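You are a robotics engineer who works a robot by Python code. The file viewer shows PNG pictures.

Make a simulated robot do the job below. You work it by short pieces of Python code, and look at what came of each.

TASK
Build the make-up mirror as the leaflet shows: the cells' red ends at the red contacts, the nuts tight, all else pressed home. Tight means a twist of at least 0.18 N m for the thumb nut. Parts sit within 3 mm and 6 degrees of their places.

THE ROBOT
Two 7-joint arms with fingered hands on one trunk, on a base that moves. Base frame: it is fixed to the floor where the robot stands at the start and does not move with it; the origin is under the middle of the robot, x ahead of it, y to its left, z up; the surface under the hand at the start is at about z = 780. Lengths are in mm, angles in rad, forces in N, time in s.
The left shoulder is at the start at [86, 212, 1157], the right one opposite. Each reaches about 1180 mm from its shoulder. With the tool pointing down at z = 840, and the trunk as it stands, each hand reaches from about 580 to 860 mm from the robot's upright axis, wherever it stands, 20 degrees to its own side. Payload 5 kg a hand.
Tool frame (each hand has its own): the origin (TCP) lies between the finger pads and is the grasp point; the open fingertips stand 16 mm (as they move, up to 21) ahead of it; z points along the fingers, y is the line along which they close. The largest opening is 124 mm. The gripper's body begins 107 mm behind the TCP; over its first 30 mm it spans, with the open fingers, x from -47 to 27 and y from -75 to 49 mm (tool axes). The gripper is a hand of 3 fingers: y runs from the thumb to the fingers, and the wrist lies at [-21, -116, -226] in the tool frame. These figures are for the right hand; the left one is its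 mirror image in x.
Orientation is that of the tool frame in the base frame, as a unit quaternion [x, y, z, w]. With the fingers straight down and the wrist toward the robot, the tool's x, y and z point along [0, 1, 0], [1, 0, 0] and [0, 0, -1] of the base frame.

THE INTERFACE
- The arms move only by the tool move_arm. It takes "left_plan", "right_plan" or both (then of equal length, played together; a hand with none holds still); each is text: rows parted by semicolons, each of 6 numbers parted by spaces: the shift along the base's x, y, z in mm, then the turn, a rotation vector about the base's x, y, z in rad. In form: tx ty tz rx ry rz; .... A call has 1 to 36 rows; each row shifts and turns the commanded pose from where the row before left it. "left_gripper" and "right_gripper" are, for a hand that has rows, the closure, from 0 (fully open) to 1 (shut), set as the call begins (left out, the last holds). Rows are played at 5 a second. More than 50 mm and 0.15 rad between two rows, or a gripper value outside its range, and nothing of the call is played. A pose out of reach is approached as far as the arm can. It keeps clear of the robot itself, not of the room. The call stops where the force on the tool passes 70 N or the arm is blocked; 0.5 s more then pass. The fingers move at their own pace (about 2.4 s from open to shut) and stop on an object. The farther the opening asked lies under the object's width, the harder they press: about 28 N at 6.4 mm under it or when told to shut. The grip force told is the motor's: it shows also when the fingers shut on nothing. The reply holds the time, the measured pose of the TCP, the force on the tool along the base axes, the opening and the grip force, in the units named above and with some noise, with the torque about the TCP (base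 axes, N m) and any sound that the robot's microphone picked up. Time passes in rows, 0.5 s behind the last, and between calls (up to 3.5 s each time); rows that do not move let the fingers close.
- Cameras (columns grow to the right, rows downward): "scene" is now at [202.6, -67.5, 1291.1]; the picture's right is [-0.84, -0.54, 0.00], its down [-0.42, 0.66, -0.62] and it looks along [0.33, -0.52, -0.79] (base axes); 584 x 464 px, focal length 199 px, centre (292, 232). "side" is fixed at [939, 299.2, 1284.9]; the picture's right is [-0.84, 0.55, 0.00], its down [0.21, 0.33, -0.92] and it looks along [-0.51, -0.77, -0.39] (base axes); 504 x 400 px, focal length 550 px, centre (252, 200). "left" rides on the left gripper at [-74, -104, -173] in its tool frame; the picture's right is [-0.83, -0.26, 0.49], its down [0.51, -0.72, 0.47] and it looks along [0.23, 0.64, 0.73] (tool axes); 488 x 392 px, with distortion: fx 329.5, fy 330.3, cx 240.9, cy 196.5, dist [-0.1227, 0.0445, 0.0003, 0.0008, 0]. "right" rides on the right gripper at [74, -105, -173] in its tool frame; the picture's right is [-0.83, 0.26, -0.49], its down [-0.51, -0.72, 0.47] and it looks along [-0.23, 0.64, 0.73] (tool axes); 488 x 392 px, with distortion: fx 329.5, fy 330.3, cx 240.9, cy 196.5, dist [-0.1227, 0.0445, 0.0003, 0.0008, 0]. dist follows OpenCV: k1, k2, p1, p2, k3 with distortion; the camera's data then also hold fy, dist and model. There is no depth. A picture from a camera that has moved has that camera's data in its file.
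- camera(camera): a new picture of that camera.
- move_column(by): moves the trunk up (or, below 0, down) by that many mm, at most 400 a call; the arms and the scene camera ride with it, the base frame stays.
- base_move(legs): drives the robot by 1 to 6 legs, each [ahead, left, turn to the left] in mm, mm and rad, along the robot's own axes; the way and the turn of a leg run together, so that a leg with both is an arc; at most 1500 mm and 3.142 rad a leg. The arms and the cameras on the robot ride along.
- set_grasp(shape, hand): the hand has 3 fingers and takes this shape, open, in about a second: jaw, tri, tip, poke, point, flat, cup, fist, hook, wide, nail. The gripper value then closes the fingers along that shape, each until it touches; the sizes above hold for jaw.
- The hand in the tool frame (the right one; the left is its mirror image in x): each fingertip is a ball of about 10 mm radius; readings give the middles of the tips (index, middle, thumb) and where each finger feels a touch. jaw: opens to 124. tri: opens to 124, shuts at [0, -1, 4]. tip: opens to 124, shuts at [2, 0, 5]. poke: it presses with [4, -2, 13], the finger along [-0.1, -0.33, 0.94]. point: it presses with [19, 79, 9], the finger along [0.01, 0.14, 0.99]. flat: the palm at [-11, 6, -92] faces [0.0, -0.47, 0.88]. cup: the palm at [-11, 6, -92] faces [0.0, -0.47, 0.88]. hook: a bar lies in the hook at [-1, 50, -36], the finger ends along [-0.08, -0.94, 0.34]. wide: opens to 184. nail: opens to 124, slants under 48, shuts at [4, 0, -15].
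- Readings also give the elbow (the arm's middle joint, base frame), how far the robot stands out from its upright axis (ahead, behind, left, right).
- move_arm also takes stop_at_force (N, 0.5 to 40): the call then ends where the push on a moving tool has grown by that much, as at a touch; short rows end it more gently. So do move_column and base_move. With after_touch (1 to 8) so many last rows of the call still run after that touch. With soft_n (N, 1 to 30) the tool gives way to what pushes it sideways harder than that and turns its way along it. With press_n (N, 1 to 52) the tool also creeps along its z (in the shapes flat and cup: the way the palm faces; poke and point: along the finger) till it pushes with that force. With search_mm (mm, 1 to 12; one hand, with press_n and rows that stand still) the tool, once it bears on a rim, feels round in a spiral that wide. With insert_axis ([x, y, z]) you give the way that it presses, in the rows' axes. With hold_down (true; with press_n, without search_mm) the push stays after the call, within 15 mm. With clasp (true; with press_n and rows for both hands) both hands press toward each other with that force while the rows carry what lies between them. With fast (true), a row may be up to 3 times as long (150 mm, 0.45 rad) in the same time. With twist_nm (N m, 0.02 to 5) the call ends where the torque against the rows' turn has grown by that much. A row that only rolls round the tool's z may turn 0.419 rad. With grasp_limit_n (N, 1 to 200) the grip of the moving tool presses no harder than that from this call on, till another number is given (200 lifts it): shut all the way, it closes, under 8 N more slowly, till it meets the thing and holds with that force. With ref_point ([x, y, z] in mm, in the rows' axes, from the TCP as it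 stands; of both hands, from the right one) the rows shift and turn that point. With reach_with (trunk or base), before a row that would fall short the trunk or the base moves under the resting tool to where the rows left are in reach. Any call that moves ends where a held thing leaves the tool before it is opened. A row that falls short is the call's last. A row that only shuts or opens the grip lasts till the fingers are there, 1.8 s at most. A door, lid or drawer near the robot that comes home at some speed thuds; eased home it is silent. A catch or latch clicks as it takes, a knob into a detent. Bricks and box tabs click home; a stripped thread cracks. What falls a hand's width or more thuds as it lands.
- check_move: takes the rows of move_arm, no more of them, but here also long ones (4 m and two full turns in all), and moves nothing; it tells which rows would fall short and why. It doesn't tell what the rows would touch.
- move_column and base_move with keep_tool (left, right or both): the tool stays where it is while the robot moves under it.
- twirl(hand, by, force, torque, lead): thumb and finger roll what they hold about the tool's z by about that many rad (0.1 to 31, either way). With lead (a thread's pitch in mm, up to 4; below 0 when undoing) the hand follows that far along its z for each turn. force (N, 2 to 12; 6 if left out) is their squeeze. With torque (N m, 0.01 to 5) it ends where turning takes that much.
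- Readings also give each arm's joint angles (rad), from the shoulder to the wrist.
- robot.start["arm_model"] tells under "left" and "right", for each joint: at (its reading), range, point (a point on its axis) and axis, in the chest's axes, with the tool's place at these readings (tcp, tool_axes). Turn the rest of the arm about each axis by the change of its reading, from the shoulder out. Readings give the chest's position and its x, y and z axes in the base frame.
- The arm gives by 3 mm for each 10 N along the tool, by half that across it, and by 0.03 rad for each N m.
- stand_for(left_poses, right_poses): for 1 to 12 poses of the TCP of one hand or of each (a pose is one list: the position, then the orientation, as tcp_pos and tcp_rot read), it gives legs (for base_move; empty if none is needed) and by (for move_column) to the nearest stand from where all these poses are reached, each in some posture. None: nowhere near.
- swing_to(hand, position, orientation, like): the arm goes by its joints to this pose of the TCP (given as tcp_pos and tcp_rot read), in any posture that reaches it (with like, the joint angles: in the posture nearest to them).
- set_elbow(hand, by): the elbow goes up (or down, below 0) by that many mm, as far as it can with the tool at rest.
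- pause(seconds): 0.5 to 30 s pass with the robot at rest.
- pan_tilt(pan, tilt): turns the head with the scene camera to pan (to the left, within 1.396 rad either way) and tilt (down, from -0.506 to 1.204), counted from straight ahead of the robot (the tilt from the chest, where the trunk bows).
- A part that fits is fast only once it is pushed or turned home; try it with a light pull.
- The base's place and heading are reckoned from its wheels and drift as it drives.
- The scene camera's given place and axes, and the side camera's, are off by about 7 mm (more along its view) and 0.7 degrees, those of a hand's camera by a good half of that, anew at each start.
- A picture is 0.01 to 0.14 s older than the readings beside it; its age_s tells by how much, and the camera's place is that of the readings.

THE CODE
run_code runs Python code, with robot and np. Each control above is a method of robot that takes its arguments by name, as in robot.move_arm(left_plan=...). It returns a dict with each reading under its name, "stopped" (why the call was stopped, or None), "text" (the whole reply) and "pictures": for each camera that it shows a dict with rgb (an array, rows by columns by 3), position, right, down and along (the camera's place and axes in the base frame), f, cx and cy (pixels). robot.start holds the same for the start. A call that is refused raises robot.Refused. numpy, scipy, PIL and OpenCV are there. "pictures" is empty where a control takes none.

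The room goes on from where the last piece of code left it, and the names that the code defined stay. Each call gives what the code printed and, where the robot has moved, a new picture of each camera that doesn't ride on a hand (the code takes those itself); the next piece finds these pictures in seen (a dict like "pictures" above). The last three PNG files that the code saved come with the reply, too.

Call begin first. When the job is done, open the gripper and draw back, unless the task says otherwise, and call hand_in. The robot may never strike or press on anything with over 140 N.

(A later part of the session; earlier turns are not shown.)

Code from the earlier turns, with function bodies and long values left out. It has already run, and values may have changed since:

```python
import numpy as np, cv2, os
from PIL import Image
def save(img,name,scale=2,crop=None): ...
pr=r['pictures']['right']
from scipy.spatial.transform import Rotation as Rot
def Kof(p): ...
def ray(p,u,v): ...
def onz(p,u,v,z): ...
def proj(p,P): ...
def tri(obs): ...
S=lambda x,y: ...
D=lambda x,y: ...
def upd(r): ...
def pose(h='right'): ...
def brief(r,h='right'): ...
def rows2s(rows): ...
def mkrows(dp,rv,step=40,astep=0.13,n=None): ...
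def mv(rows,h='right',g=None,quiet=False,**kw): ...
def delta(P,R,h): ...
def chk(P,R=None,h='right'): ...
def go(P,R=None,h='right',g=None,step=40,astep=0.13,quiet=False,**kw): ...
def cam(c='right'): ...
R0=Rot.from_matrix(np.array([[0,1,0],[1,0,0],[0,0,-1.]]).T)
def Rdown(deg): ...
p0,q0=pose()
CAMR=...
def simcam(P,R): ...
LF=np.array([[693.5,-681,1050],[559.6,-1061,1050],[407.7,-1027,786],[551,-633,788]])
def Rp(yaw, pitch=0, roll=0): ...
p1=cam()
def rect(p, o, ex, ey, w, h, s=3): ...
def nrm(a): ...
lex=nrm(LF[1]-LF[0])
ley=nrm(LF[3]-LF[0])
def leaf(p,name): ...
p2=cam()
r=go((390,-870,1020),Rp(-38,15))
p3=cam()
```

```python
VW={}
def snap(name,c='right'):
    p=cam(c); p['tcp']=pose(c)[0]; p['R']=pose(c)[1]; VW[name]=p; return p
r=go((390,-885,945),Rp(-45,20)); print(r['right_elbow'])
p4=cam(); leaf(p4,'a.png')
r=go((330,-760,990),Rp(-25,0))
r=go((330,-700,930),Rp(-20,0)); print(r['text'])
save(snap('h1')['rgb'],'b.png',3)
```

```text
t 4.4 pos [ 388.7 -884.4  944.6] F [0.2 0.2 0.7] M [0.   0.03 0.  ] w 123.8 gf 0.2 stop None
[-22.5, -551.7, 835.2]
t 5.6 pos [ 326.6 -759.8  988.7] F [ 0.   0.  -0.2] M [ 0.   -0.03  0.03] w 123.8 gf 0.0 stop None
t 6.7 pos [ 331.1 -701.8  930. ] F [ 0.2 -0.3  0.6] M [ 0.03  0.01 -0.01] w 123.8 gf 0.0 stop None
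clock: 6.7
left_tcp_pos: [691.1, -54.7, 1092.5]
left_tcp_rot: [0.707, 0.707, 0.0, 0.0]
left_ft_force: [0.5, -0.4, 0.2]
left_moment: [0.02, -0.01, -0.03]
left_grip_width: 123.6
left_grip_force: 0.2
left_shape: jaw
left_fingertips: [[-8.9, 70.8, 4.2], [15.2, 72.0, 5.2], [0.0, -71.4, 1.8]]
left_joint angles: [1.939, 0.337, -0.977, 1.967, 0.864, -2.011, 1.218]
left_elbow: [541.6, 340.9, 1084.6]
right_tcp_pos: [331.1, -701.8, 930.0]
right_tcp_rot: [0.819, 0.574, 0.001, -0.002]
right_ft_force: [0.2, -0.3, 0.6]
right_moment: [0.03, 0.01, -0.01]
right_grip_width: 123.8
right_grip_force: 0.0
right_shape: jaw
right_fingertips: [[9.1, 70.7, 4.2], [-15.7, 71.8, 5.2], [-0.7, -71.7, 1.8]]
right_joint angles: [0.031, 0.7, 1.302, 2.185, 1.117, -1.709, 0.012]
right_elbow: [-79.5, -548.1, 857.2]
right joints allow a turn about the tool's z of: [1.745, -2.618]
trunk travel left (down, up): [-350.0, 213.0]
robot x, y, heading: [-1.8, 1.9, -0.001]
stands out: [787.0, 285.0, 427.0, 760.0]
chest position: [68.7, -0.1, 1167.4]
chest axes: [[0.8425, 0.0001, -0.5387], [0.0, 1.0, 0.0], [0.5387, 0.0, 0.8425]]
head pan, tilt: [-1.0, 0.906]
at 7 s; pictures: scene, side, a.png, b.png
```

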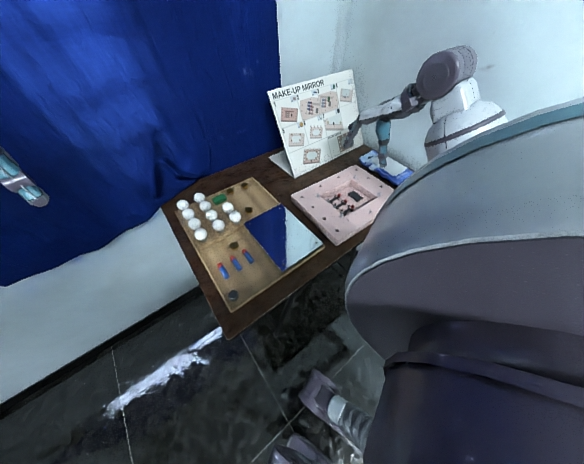

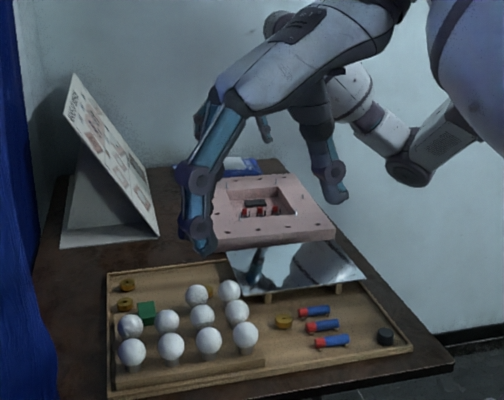

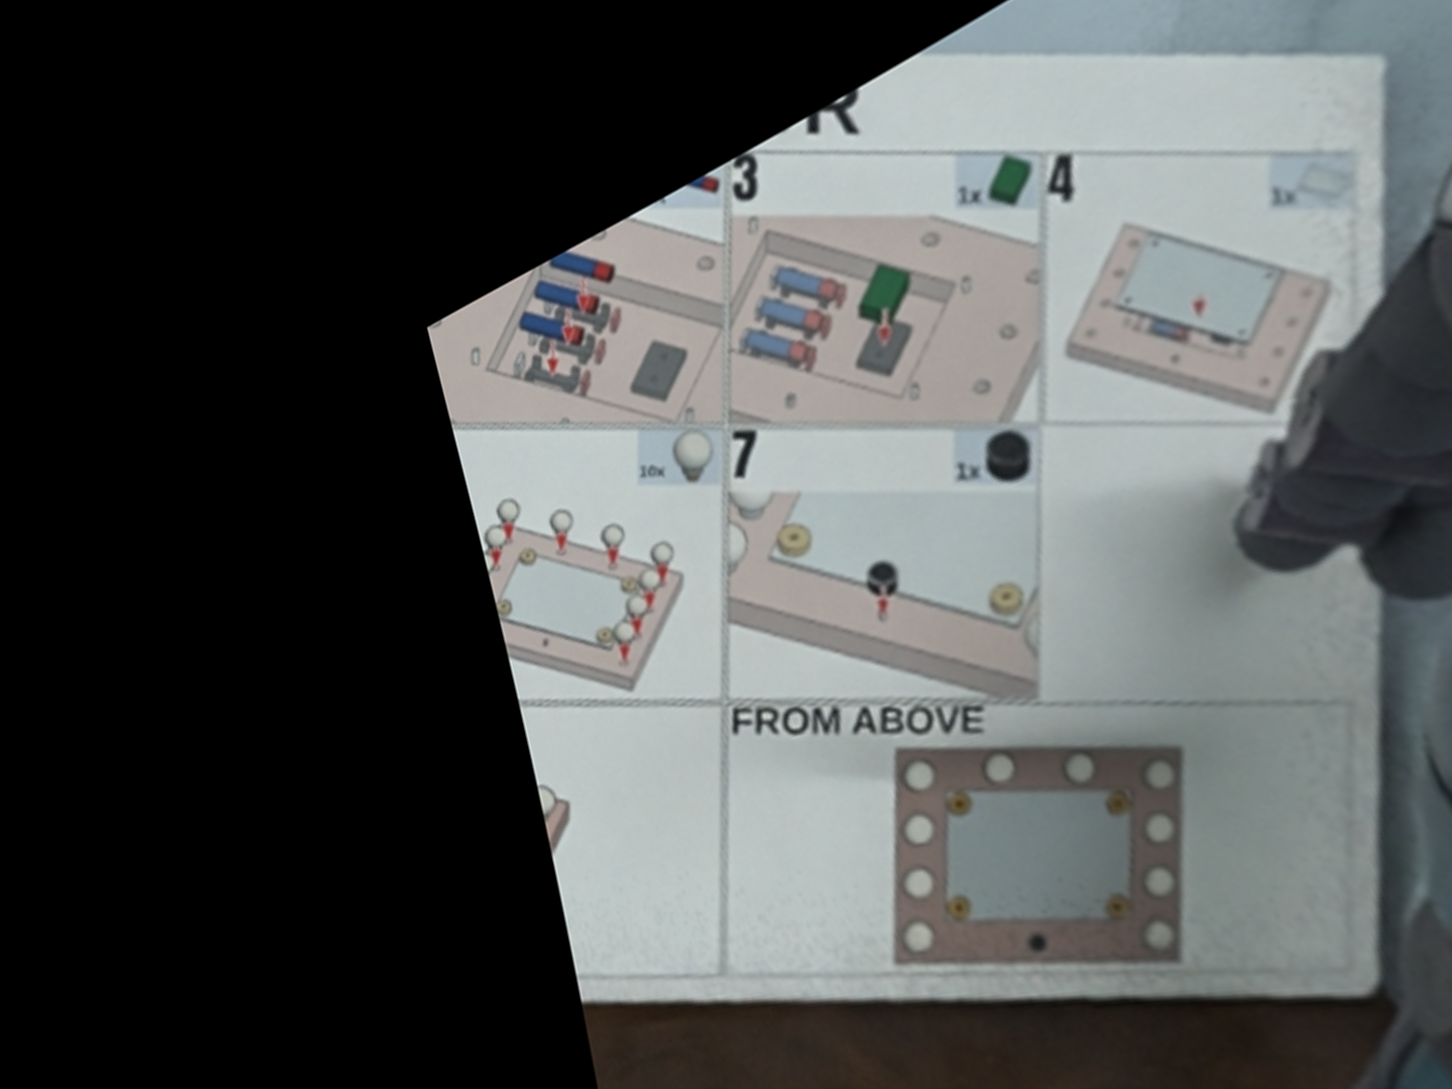

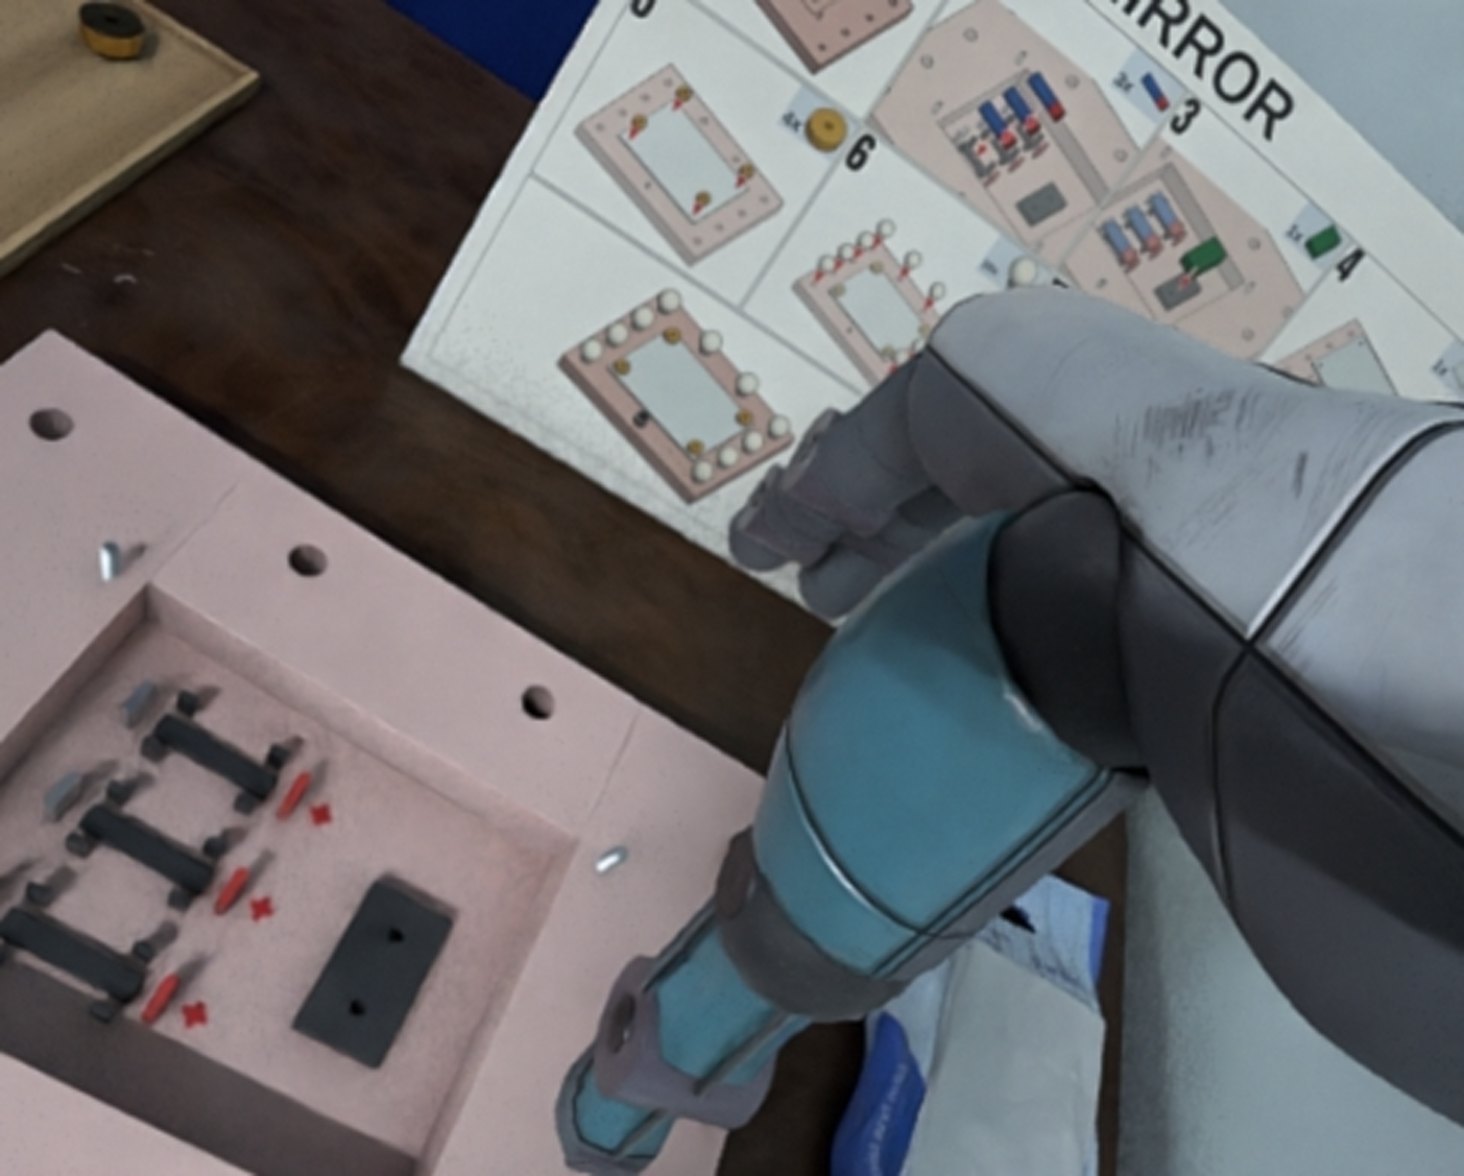

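```python
TH=np.radians(-20);U=np.array([np.cos(TH),np.sin(TH),0]);V=np.array([-np.sin(TH),np.cos(TH),0]);Z=np.array([0,0,1.])
def W(u,v,z): return u*U+v*V+z*Z
def T(P): P=np.array(P,float); return np.stack([P@U,P@V,P[...,2]],-1)
def aim(X,R,px=(140,190),dist=350):
    c=simcam((0,0,0),R); o,d=ray(c,*px)
    return np.array(X)-d*dist-o
HC=W(520,-470,810)
for yaw,pitch,dist in [(-20,0,480),(-55,0,450),(20,0,450),(60,0,450),(-20,-20,450),(90,0,450)]:
    R=Rp(yaw,pitch);P=aim(HC,R,(130,170),dist); print(yaw,pitch,T(P).round()); chk(P,R)
```

```text
-20 0 [ 348. -586. 1026.]
every row is in reach
right fingertips at the last pose, as now bent (base frame): [[196.0, -686.0, 1022.0], [189.0, -710.0, 1021.0], [59.0, -646.0, 1025.0]]
-55 0 [ 328. -474. 1002.]
right hand would fall short: row 2, 3 (row 2: joint 4 at its end (1 is at the shoulder); short by 22.0 mm and 0.052 rad; the last pose is in reach with the trunk moved by -200.0 mm; with reach_with the robot looks for a place from which the rows are in reach)
right fingertips at the last pose, as now bent (base frame): [[194.0, -611.0, 998.0], [175.0, -626.0, 997.0], [105.0, -499.0, 1000.0]]
20 0 [ 474. -657. 1002.]
every row is in reach
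right fingertips at the last pose, as now bent (base frame): [[285.0, -747.0, 998.0], [295.0, -770.0, 997.0], [154.0, -805.0, 1000.0]]
60 0 [ 605. -643. 1002.]
every row is in reach
right fingertips at the last pose, as now bent (base frame): [[377.0, -745.0, 998.0], [399.0, -756.0, 997.0], [313.0, -873.0, 1000.0]]
-20 -20 [ 440. -584. 1043.]
every row is in reach
right fingertips at the last pose, as now bent (base frame): [[279.0, -713.0, 1015.0], [271.0, -737.0, 1014.0], [150.0, -676.0, 1066.0]]
90 0 [ 680. -577. 1002.]
every row is in reach
right fingertips at the last pose, as now bent (base frame): [[433.0, -704.0, 998.0], [458.0, -703.0, 997.0], [442.0, -847.0, 1000.0]]
at 7 s; pictures: scene, side
```

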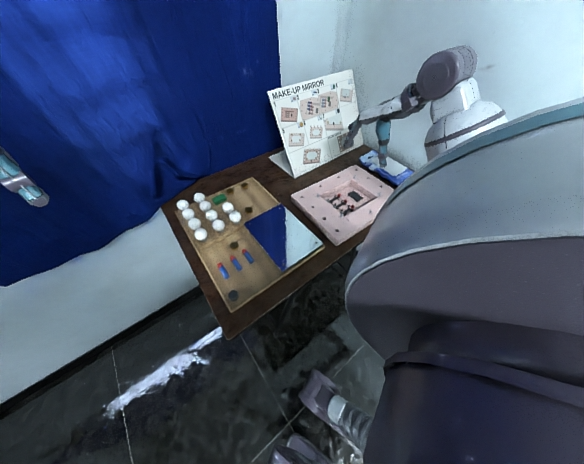

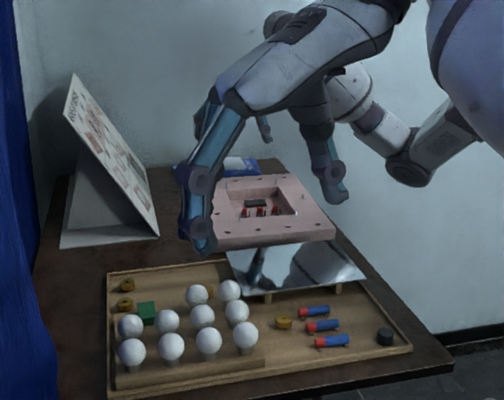

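```python
p=VW['h1']
print(T(onz(p,1125/3,900/3,780)),T(onz(p,1120/3,1150/3,780)))
def settle(t=0.5): return upd(robot.pause(seconds=t))
def view(name,P,R,show=True,sc=2):
    r=go(P,R,quiet=True); r=settle(); print(name,T(r['right_tcp_pos']).round(1),'elbow',T(r['right_elbow']).round(),r['stopped'])
    p=snap(name)
    if show: save(p['rgb'],name+'.png',sc)
    return p
settle(); snap('h1')
R=Rp(-20,-20); view('h2',aim(HC,R,(130,170),450),R)
R=Rp(-20,0); view('h3',aim(HC,R,(130,170),440),R)
R=Rp(15,0); view('h4',W(490,-580,960),R)
```

```text
[ 693.417 -823.093  780.   ] [ 576.294 -825.101  780.   ]
h2 [ 439.8 -584.2 1045.9] elbow [  36. -623. 1061.] None
h3 [ 369.6 -584.4  990.2] elbow [-103. -529.  967.] None
h4 [ 489.5 -579.8  961.7] elbow [  19. -596.  979.] None
at 13 s; pictures: scene, side, h2.png, h3.png, h4.png
```

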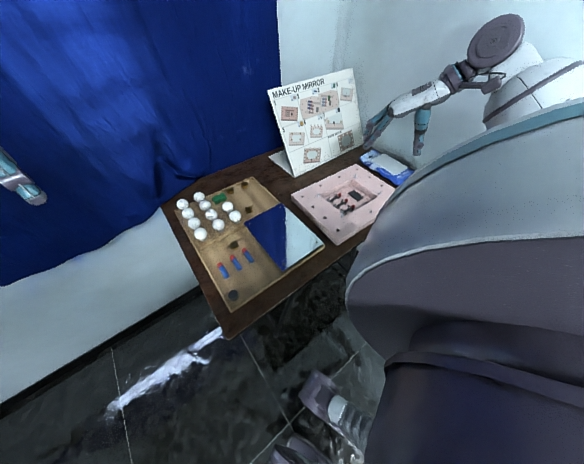

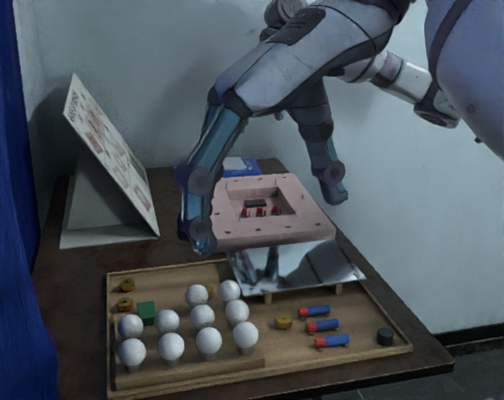

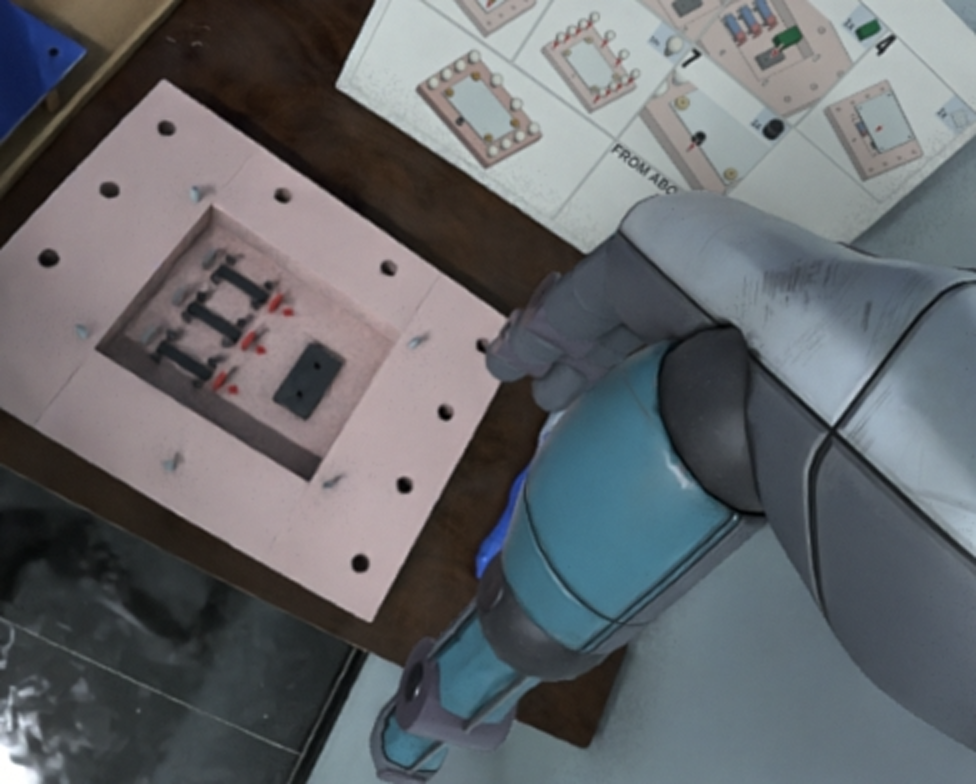

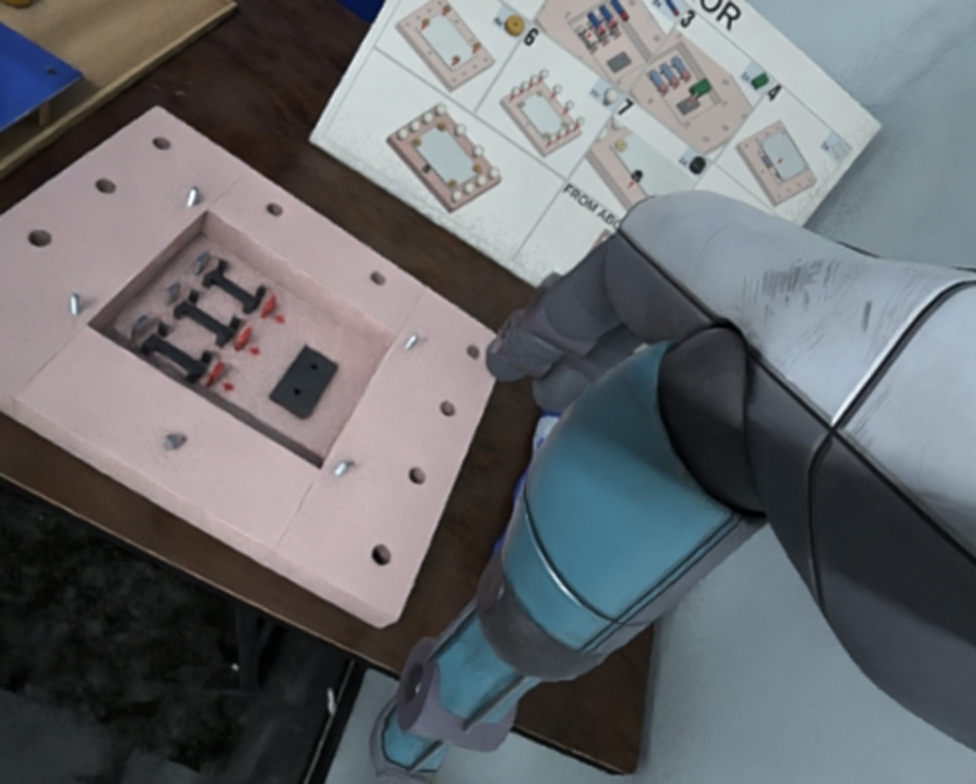

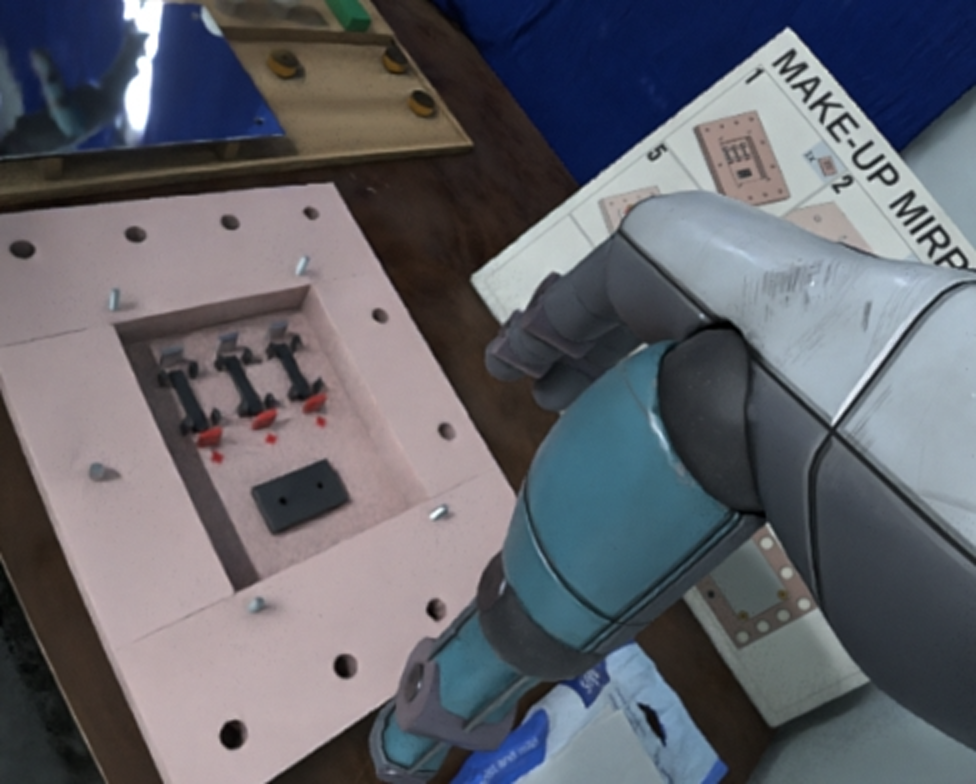

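```python
view('h5',W(580,-500,930),Rp(60,0))
view('h6',W(490,-520,880),Rp(-20,0),show=False)
chk(W(470,-470,930),Rp(-60,0))
view('h7',W(470,-470,930),Rp(-60,0))
view('h8',W(530,-430,930),Rp(-30,-15))
```

```text
h5 [ 579.9 -496.3  929.4] elbow [ 158. -633. 1027.] None
h6 [ 491.5 -520.7  880.7] elbow [ -40. -558.  959.] None
right hand would fall short: row 2 (row 2: joint 4 at its end (1 is at the shoulder); short by 25.0 mm and 0.227 rad; the last pose is in reach with the trunk moved by 150.0 mm; with reach_with the robot looks for a place from which the rows are in reach)
right fingertips at the last pose, as now bent (base frame): [[324.0, -660.0, 925.0], [303.0, -674.0, 924.0], [245.0, -541.0, 928.0]]
h7 [ 478.  -487.7  912. ] elbow [ -22. -568.  958.] None
h8 [ 528.3 -428.7  931.3] elbow [ 106. -627. 1018.] None
at 23 s; pictures: scene, side, h5.png, h7.png, h8.png
```

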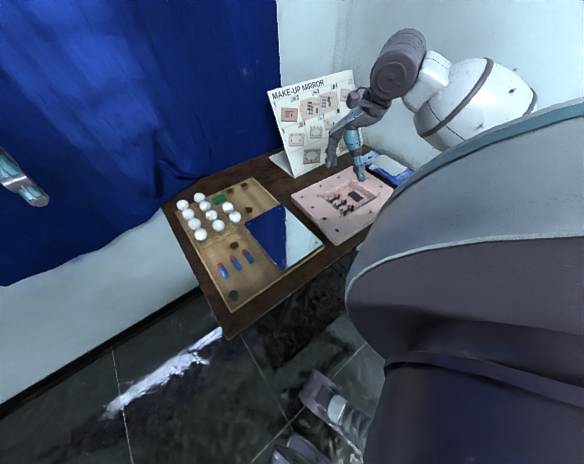

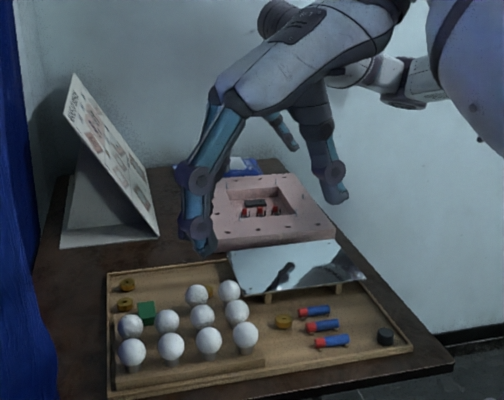

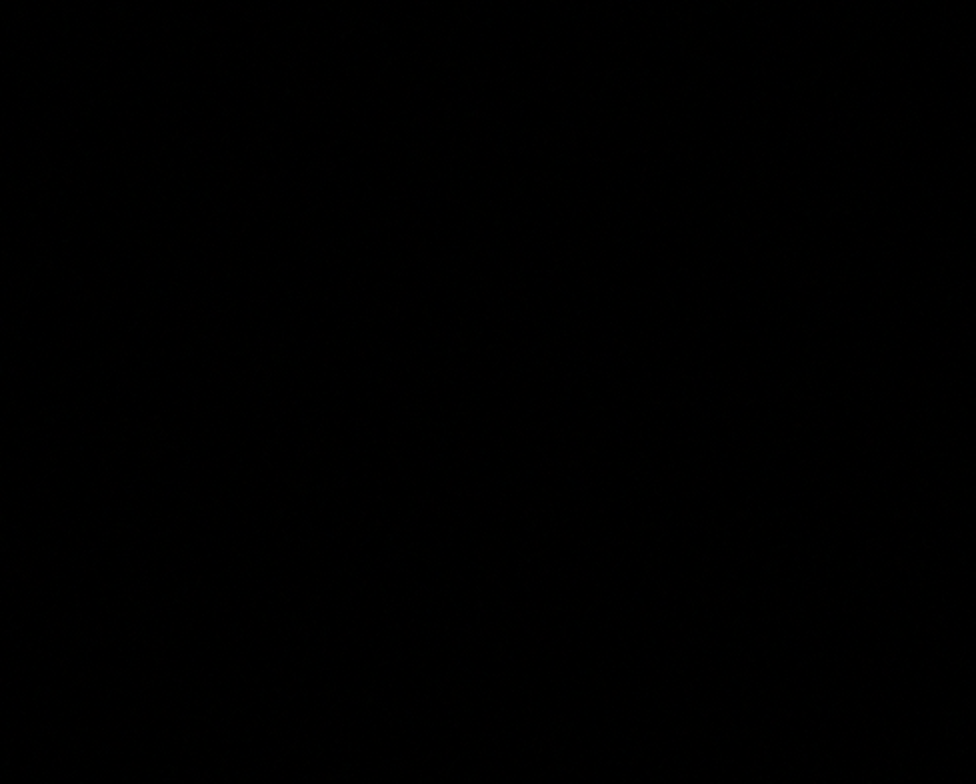

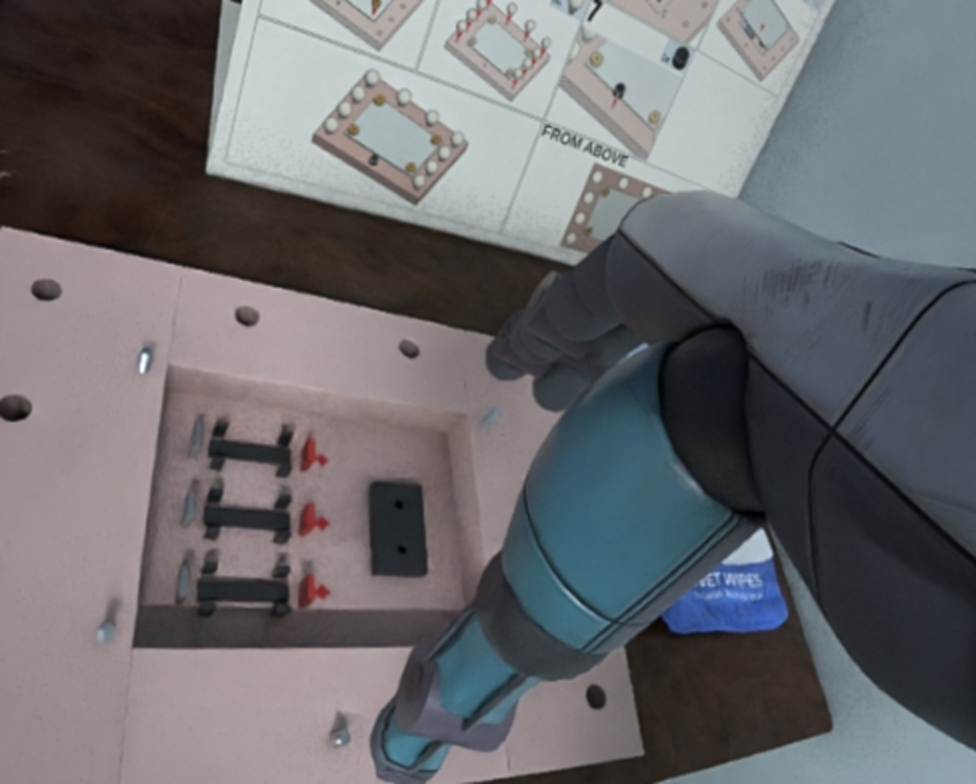

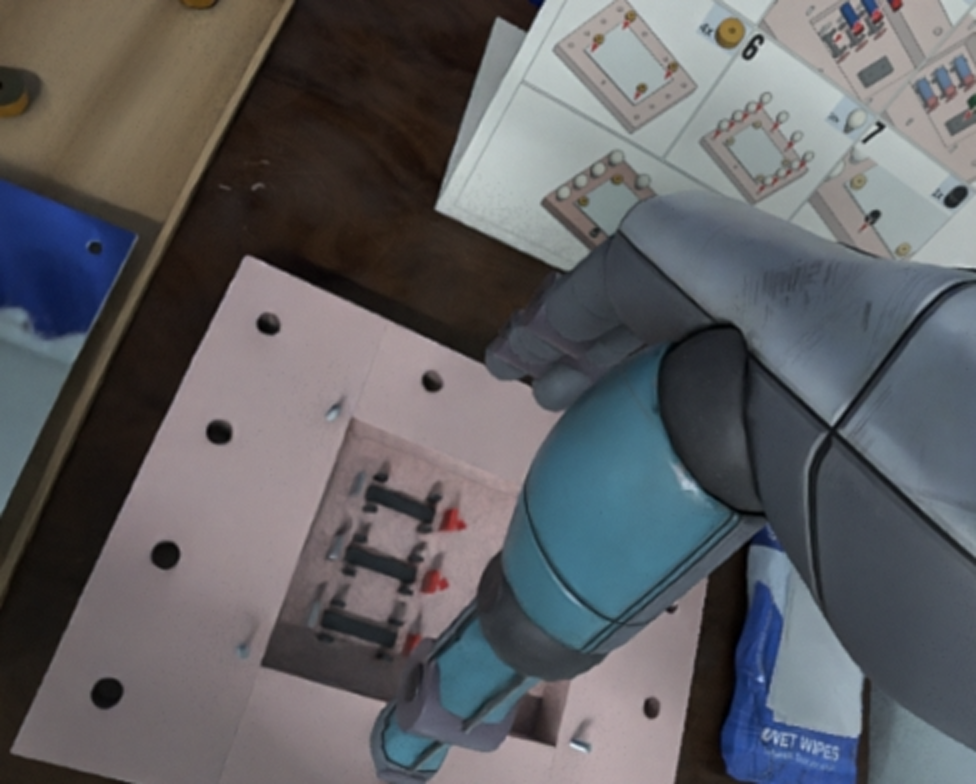

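```python
from scipy.optimize import least_squares
from scipy import ndimage as ndi
# rough holes from h2/h4
h2=dict(L3=(166,128),L2=(109,190),L1=(48,258),B1=(282,195),B2=(388,268),R3=(483,345),R2=(445,412),R1=(404,485),R0=(360,563))
h4=dict(L0=(21,249),L1=(135,234),L2=(230,222),L3=(311,213),B1=(379,315),B2=(446,431),R2=(435,608),R1=(345,666),R0=(233,734))
cv=lambda t,s=2:((t[0]+.5)/s-.5,(t[1]+.5)/s-.5)
zs=[]
for k in h2:
    if k in h4:
        X,e=tri([(VW['h2'],*cv(h2[k])),(VW['h4'],*cv(h4[k]))]); print(k,T(X),e); zs.append(X[2])
zt=np.mean(zs)
HOL={k:onz(VW['h2'],*cv(v),zt) for k,v in h2.items()}; HOL['L0']=onz(VW['h4'],*cv(h4['L0']),zt)
def holeobs(p,X,half=16,s=5,rr=(4,8)):
    uv=proj(p,X)[0]
    if not(10<uv[0]<478 and 10<uv[1]<382): return None
    o=X-half*U-half*V
    im=rect(p,o,U,V,2*half,2*half,s).astype(float)[...,0]
    bg=np.percentile(im,70)
    if bg<90: return None
    m=im<0.74*bg
    lab,n=ndi.label(m); best=None
    for i in range(1,n+1):
        mm=ndi.binary_fill_holes(lab==i); a=mm.sum()/s/s; r=np.sqrt(a/np.pi)
        if mm[0].any() or mm[-1].any() or mm[:,0].any() or mm[:,-1].any(): continue
        if rr[0]<r<rr[1]:
            yy,xx=np.nonzero(mm); c=np.cov(xx,yy); ev=np.linalg.eigvalsh(c)
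            if ev[1]/ev[0]<1.4: best=(o+xx.mean()/s*U+yy.mean()/s*V,r)
    if best is None: return None
    return proj(p,best[0])[0],best[1]
OBS=[]
for n in ['h1','h2','h3','h4','h6','h7','h8']:
    for k,X in HOL.items():
        o=holeobs(VW[n],X)
        if o is not None: OBS.append((n,k,o[0])); print(n,k,o[0].round(1),round(o[1],2),end=' | ')
    print()
for n in VW:
    p=VW[n]; print(n,p['R'].inv().apply(p['position']-p['tcp']),p['R'].inv().apply(p['along']))
```

```text
L3 [ 610.998 -339.257  813.523] [array([-1.135,  0.288]), array([1.075, 0.347])]
L2 [ 551.096 -338.307  816.01 ] [array([-1.143,  0.376]), array([1.153, 0.328])]
L1 [ 492.889 -336.312  816.377] [array([-1.285,  0.548]), array([1.423, 0.325])]
B1 [ 614.962 -427.139  813.578] [array([-1.362,  0.295]), array([1.4  , 0.444])]
B2 [ 612.23  -515.429  812.46 ] [array([-1.275,  0.172]), array([1.394, 0.501])]
R2 [ 542.71  -600.734  811.098] [array([-1.278,  0.116]), array([1.583, 0.622])]
R1 [ 483.721 -599.06   810.815] [array([-1.101,  0.213]), array([1.499, 0.468])]
R0 [ 424.818 -596.549  812.066] [array([-1.308,  0.498]), array([2.078, 0.302])]
h1 L3 [ 16.3 141.4] 6.1 | h1 B1 [101.6 186.8] 6.01 | h1 B2 [178.4 233.9] 6.02 | 
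h2 L3 [82.6 63.8] 6.11 | h2 L2 [54.3 94.6] 6.12 | h2 L1 [ 23.7 128.8] 6.29 | h2 B1 [140.8  97.5] 5.95 | h2 B2 [193.7 133.8] 6.2 | h2 R2 [222.1 205.9] 6.04 | h2 R1 [201.8 242.2] 6.03 | h2 R0 [179.7 281.3] 6.26 | 
h3 L3 [80.2 71.4] 5.91 | h3 L2 [52.2 92.7] 6.0 | h3 L1 [ 19.3 118.8] 6.21 | h3 B1 [136.6 104.4] 5.83 | h3 B2 [188.2 138.8] 5.55 | h3 R3 [236.2 175.5] 5.54 | h3 R2 [223.3 204.1] 5.66 | h3 R1 [207.7 237.7] 5.52 | h3 R0 [190.  277.2] 6.12 | 
h4 L3 [154.9 106.2] 5.62 | h4 L2 [114.5 110.8] 6.23 | h4 L1 [ 67.2 116.9] 6.13 | h4 B1 [189.4 157.4] 5.82 | h4 B2 [222.4 215.2] 5.84 | h4 R2 [217.4 304.5] 5.87 | h4 R1 [172.1 332.7] 6.06 | h4 R0 [116.2 366.9] 6.09 | h4 L0 [ 10.6 124.3] 6.27 | 
h6 L3 [81.3 85.6] 5.85 | h6 L2 [ 38.4 120.4] 5.97 | h6 B1 [164.1 133.8] 5.94 | 
h7 L3 [ 22.6 144.7] 5.97 | h7 B1 [122.9 157.9] 5.9 | h7 B2 [204.2 174.5] 5.87 | h7 R0 [297.6 348.1] 6.21 | 
h8 L3 [133.7 161.7] 6.09 | h8 L2 [109.2 215.7] 6.17 | h8 L1 [ 82.2 277.2] 6.39 | h8 B1 [215.5 190.6] 6.1 | h8 R1 [325.3 353.4] 5.95 | h8 L0 [ 53.  346.1] 6.2 | 
h1 [  74.601 -104.755 -173.085] [-0.229  0.642  0.732]
h2 [  73.498 -103.334 -172.067] [-0.231  0.643  0.73 ]
h3 [  73.653 -104.448 -173.096] [-0.233  0.639  0.733]
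h4 [  73.539 -103.695 -172.338] [-0.233  0.64   0.732]
h5 [  72.371 -104.972 -172.779] [-0.232  0.642  0.731]
h6 [  73.127 -102.873 -171.306] [-0.233  0.641  0.731]
h7 [  73.328 -103.684 -173.193] [-0.231  0.642  0.731]
h8 [  74.026 -103.88  -172.339] [-0.233  0.64   0.732]
at 23 s; pictures: none, as the robot has not moved
```

```python
for i in range(4):
    p=cam(); print(p['position'],p['along'],p['right'])
for i in range(4):
    r=settle(); print(r['right_tcp_pos'],r['right_tcp_rot'],r['right_joint angles'])
print(r['text'])
def ok(P,R=None,h='right'):
    dp,rv=delta(P,R,h)
    t=robot.check_move(**{h+'_plan':rows2s(mkrows(dp,rv,50,0.2))})['text']
    good='every row is in reach' in t
    if not good: print('NOT OK',t.split('\n')[0])
    return good
def view(name,P,R,show=True,sc=2):
    if not ok(P,R): return None
    r=go(P,R,quiet=True); r=settle(); print(name,T(r['right_tcp_pos']).round(1),'elbow',T(r['right_elbow']).round(),r['stopped'])
    p=snap(name)
    if show: save(p['rgb'],name+'.png',sc)
    return p
view('t1',W(520,-330,960),Rp(0,-15))
view('t2',W(560,-160,960),Rp(10,-15))
view('t3',W(720,-200,960),Rp(0,-10))
```

```text
[ 339.7 -491.7 1124.8] [ 0.25  -0.415 -0.875] [-0.084 -0.909  0.407]
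[ 339.7 -491.7 1124.8] [ 0.25  -0.415 -0.875] [-0.084 -0.909  0.407]
[ 339.7 -491.7 1124.8] [ 0.25  -0.415 -0.875] [-0.084 -0.909  0.407]
[ 339.7 -491.7 1124.8] [ 0.25  -0.415 -0.875] [-0.084 -0.909  0.407]
[349.9, -583.1, 932.5] [0.858, 0.496, -0.068, -0.115] [-0.435, 0.962, 1.319, 2.358, 1.251, -1.663, 0.67]
[349.9, -583.1, 932.5] [0.858, 0.496, -0.068, -0.115] [-0.435, 0.962, 1.319, 2.358, 1.251, -1.663, 0.67]
[349.9, -583.1, 932.5] [0.858, 0.496, -0.068, -0.115] [-0.435, 0.962, 1.319, 2.358, 1.251, -1.663, 0.67]
[349.9, -583.1, 932.5] [0.858, 0.496, -0.068, -0.115] [-0.435, 0.962, 1.319, 2.358, 1.251, -1.663, 0.67]
clock: 24.9
left_tcp_pos: [692.1, -54.6, 1092.4]
left_tcp_rot: [0.707, 0.707, 0.0, 0.0]
left_ft_force: [0.0, 0.3, 0.0]
left_mean force: [-0.01, 0.09, 0.0]
left_moment: [-0.02, 0.02, 0.03]
left_grip_width: 123.6
left_grip_force: 0.2
left_shape: jaw
left_fingertips: [[-8.9, 70.8, 4.2], [15.2, 72.0, 5.2], [0.0, -71.4, 1.8]]
left_joint angles: [1.939, 0.337, -0.977, 1.967, 0.864, -2.011, 1.218]
left_elbow: [542.2, 342.1, 1082.2]
right_tcp_pos: [349.9, -583.1, 932.5]
right_tcp_rot: [0.858, 0.496, -0.068, -0.115]
right_ft_force: [-0.4, 0.1, 0.9]
right_mean force: [0.01, -0.2, -0.1]
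right_moment: [-0.02, -0.01, 0.01]
right_grip_width: 123.7
right_grip_force: 0.1
right_shape: jaw
right_fingertips: [[9.1, 70.7, 4.2], [-15.7, 71.8, 5.2], [-0.7, -71.7, 1.8]]
right_joint angles: [-0.435, 0.962, 1.319, 2.358, 1.251, -1.663, 0.67]
right_elbow: [-115.3, -625.7, 1017.6]
trunk travel left (down, up): [-350.0, 213.0]
robot x, y, heading: [-1.8, 1.9, -0.001]
stands out: [787.0, 285.0, 427.0, 708.0]
chest position: [69.7, -1.0, 1167.7]
chest axes: [[0.8426, 0.0, -0.5385], [0.0, 1.0, 0.0], [0.5385, 0.0, 0.8426]]
head pan, tilt: [-1.0, 0.906]
t1 [ 522.4 -332.4  958.3] elbow [ 163. -635. 1039.] None
t2 [ 559.  -160.9  958.6] elbow [ 346. -608. 1162.] None
t3 [ 718.  -200.   962.6] elbow [ 380. -595. 1182.] None
at 31 s; pictures: scene, side, t1.png, t2.png, t3.png
```

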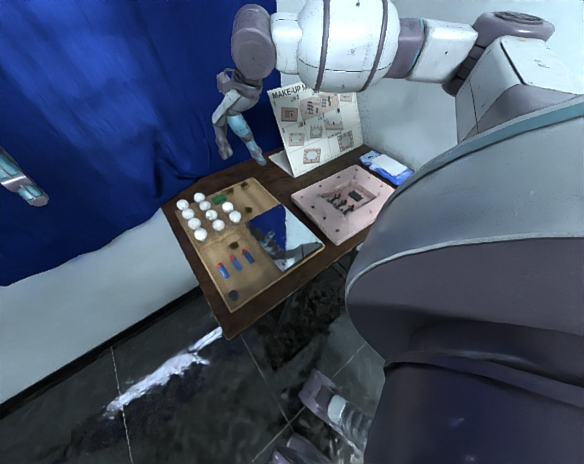

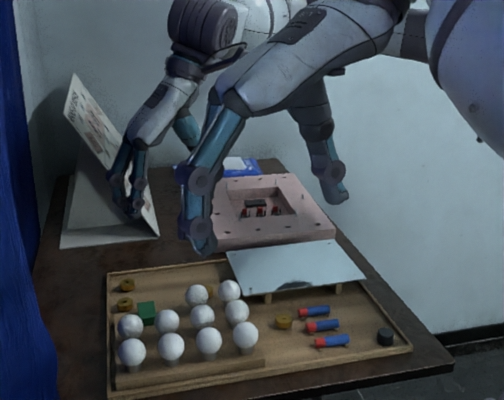

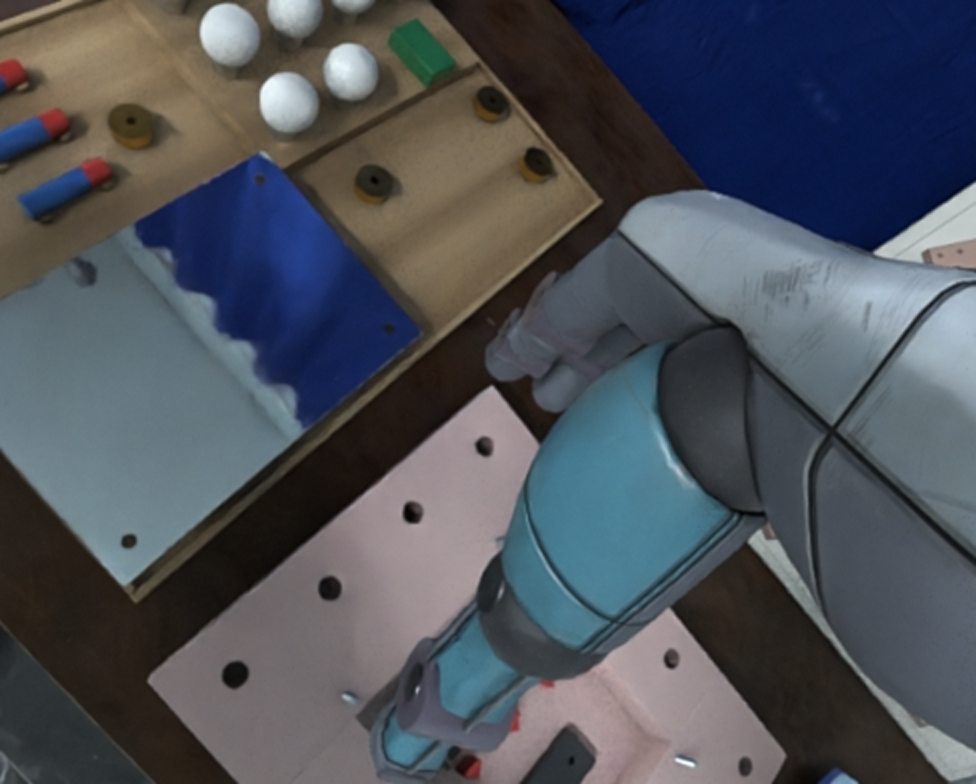

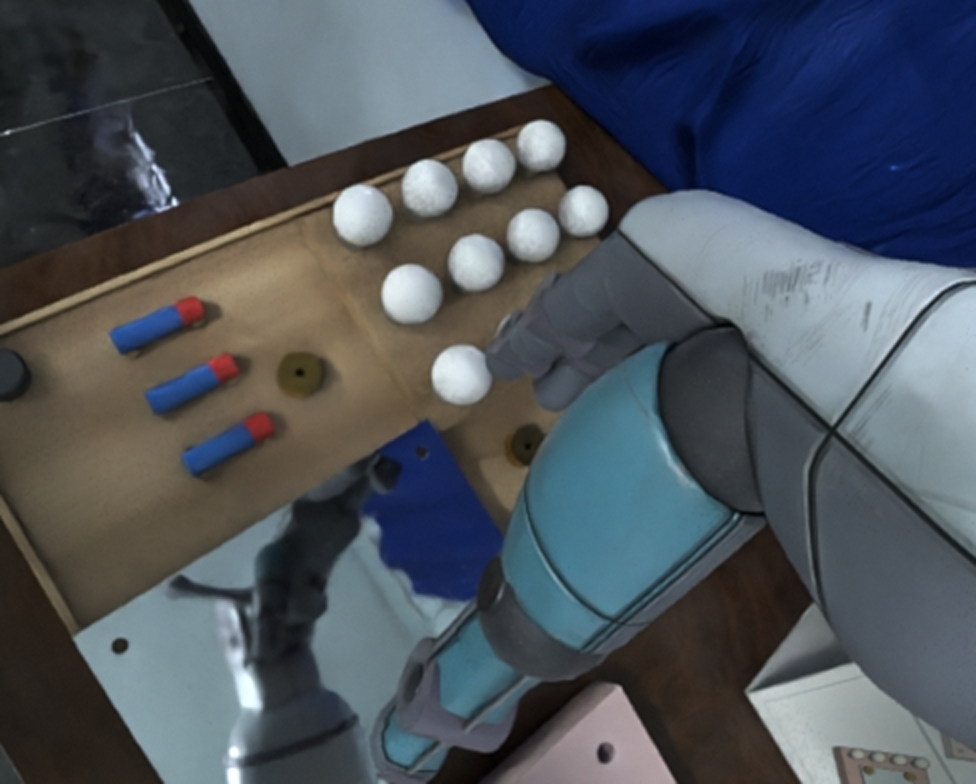

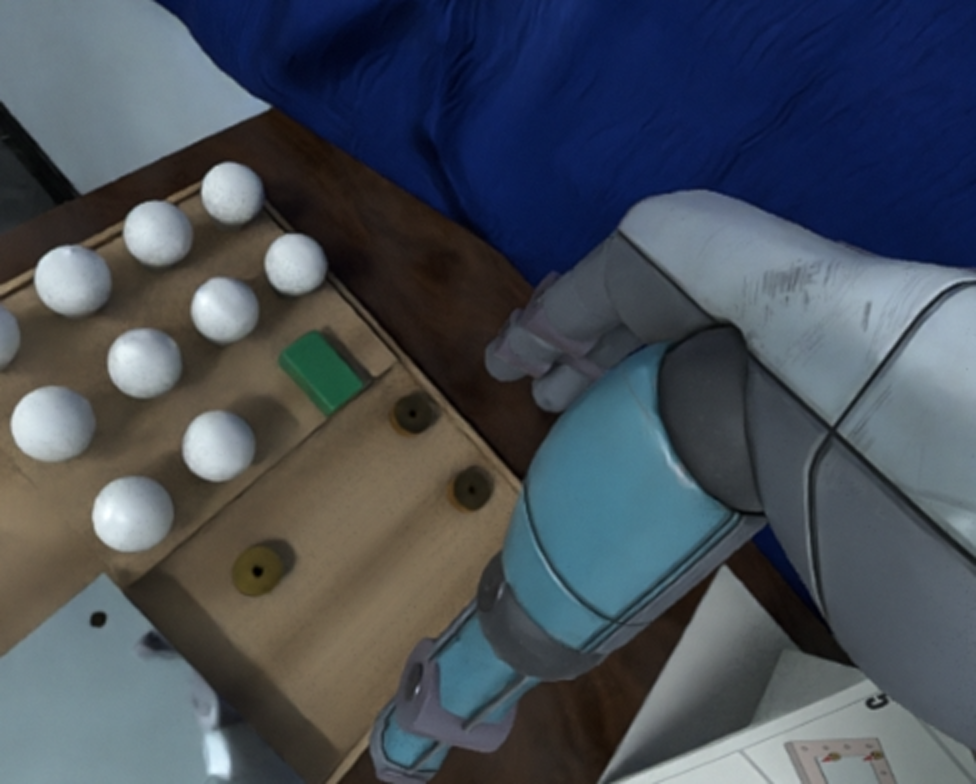

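```python
for n in ['t1','t2']:
    for k,X in HOL.items():
        o=holeobs(VW[n],X)
        if o is not None: OBS.append((n,k,o[0])); print(n,k,o[0].round(1),round(o[1],2),end=' | ')
print()
def cmat(p): 
    M=np.array([p['right'],p['down'],p['along']]).T
    return Rot.from_matrix(M)
NOM=dict(pos=np.mean([VW[n]['R'].inv().apply(VW[n]['position']-VW[n]['tcp']) for n in VW],0),R=Rot.concatenate([VW[n]['R'].inv()*cmat(VW[n]) for n in VW]).mean())
print(NOM['pos'],NOM['R'].as_matrix())
def corr(p,x,mode=0):
    q={k:v for k,v in p.items()}
    if mode==0: Rc=cmat(p); c=np.array(p['position'],float)
    else: Rc=p['R']*NOM['R']; c=p['tcp']+p['R'].apply(NOM['pos'])
    q['position']=c+Rc.apply(x[:3]); M=(Rc*Rot.from_rotvec(x[3:6])).as_matrix()
    q['right'],q['down'],q['along']=M.T
    return q
def bundle(OBS,P0,mode=0,verbose=True):
    keys=list(P0)
    def res(x):
        cs={n:corr(VW[n],x,mode) for n in set(o[0] for o in OBS)}
        out=[proj(cs[n],x[6+3*keys.index(k):9+3*keys.index(k)])[0]-uv for n,k,uv in OBS]
        return np.concatenate(out+[x[:3]/4*0.3,x[3:6]/0.007*0.3])
    x0=np.concatenate([np.zeros(6)]+[P0[k] for k in keys])
    s=least_squares(res,x0,loss='soft_l1',f_scale=0.5,x_scale=np.r_[np.ones(3),np.ones(3)*.003,np.ones(len(x0)-6)])
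    r=res(s.x)[:-6].reshape(-1,2)
    cov=np.linalg.inv(s.jac.T@s.jac)*np.mean(r**2)
    if verbose:
        print('mode',mode,'x',s.x[:3],np.degrees(s.x[3:6]),'sd',np.sqrt(np.diag(cov))[:3],'rms',np.sqrt(np.mean(r**2)))
        for n in sorted(set(o[0] for o in OBS)): print('  ',n,r[[o[0]==n for o in OBS]].mean(0),end='')
        print()
    return s.x[:6],{k:s.x[6+3*i:9+3*i] for i,k in enumerate(keys)}
for mode in (1,0):
    XC,PT=bundle(OBS,HOL,mode)
    for k in PT: print(k,T(PT[k]).round(1))
```

```text
t1 L3 [241.6 222.9] 6.01 | t1 L2 [205.8 255.9] 6.15 | t1 L1 [164.4 293.9] 6.39 | t1 B2 [335.2 329.1] 5.99 | t1 L0 [117.2 336.8] 6.31 | t2 L3 [302.  376.2] 5.9 | 
[  73.318 -104.023 -172.398] [[-0.83  -0.507 -0.232]
 [ 0.262 -0.721  0.641]
 [-0.493  0.471  0.732]]
code13:30: RuntimeWarning: invalid value encountered in sqrt
  print('mode',mode,'x',s.x[:3],np.degrees(s.x[3:6]),'sd',np.sqrt(np.diag(cov))[:3],'rms',np.sqrt(np.mean(r**2)))
mode 1 x [ 0.972  5.552 -6.804] [ 0.004 -0.011  0.004] sd [0.671   nan 0.156] rms 0.31500712025356203
   h1 [-0.675  0.073]   h2 [-0.22  -0.279]   h3 [0.245 0.063]   h4 [-0.022  0.067]   h6 [0.353 0.177]   h7 [ 0.27  -0.056]   h8 [-0.196  0.014]   t1 [-0.027  0.078]   t2 [ 0.762 -0.92 ]
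L3 [ 608.8 -338.8  809.7]
L2 [ 549.2 -336.5  809.5]
L1 [ 489.5 -334.4  809.4]
B1 [ 613.8 -428.8  808.6]
B2 [ 610.  -518.6  808.6]
R3 [ 591.  -605.4  816.8]
R2 [ 538.1 -606.2  809.2]
R1 [ 479.4 -604.2  807.2]
R0 [ 419.4 -601.9  806.7]
L0 [ 429.8 -332.   809.9]
mode 0 x [-2.327  8.36  -4.075] [ 0.453  0.341 -0.428] sd [1.166 0.919 0.823] rms 0.3926235498538046
   h1 [ 0.903 -0.05 ]   h2 [-0.132  0.124]   h3 [ 0.314 -0.273]   h4 [-0.225  0.216]   h6 [-0.611 -0.539]   h7 [-0.439  0.38 ]   h8 [0.151 0.169]   t1 [ 0.216 -0.185]   t2 [-1.226 -0.142]
L3 [ 608.2 -338.8  807.4]
L2 [ 549.2 -336.6  805.9]
L1 [ 489.3 -334.7  805.8]
B1 [ 613.7 -428.3  806.9]
B2 [ 611.  -517.7  806.9]
R3 [ 621.8 -613.4  784.1]
R2 [ 541.3 -606.1  804.6]
R1 [ 481.2 -604.2  804.4]
R0 [ 421.1 -602.3  805.6]
L0 [ 429.8 -332.9  806. ]
at 31 s; pictures: none, as the robot has not moved
```

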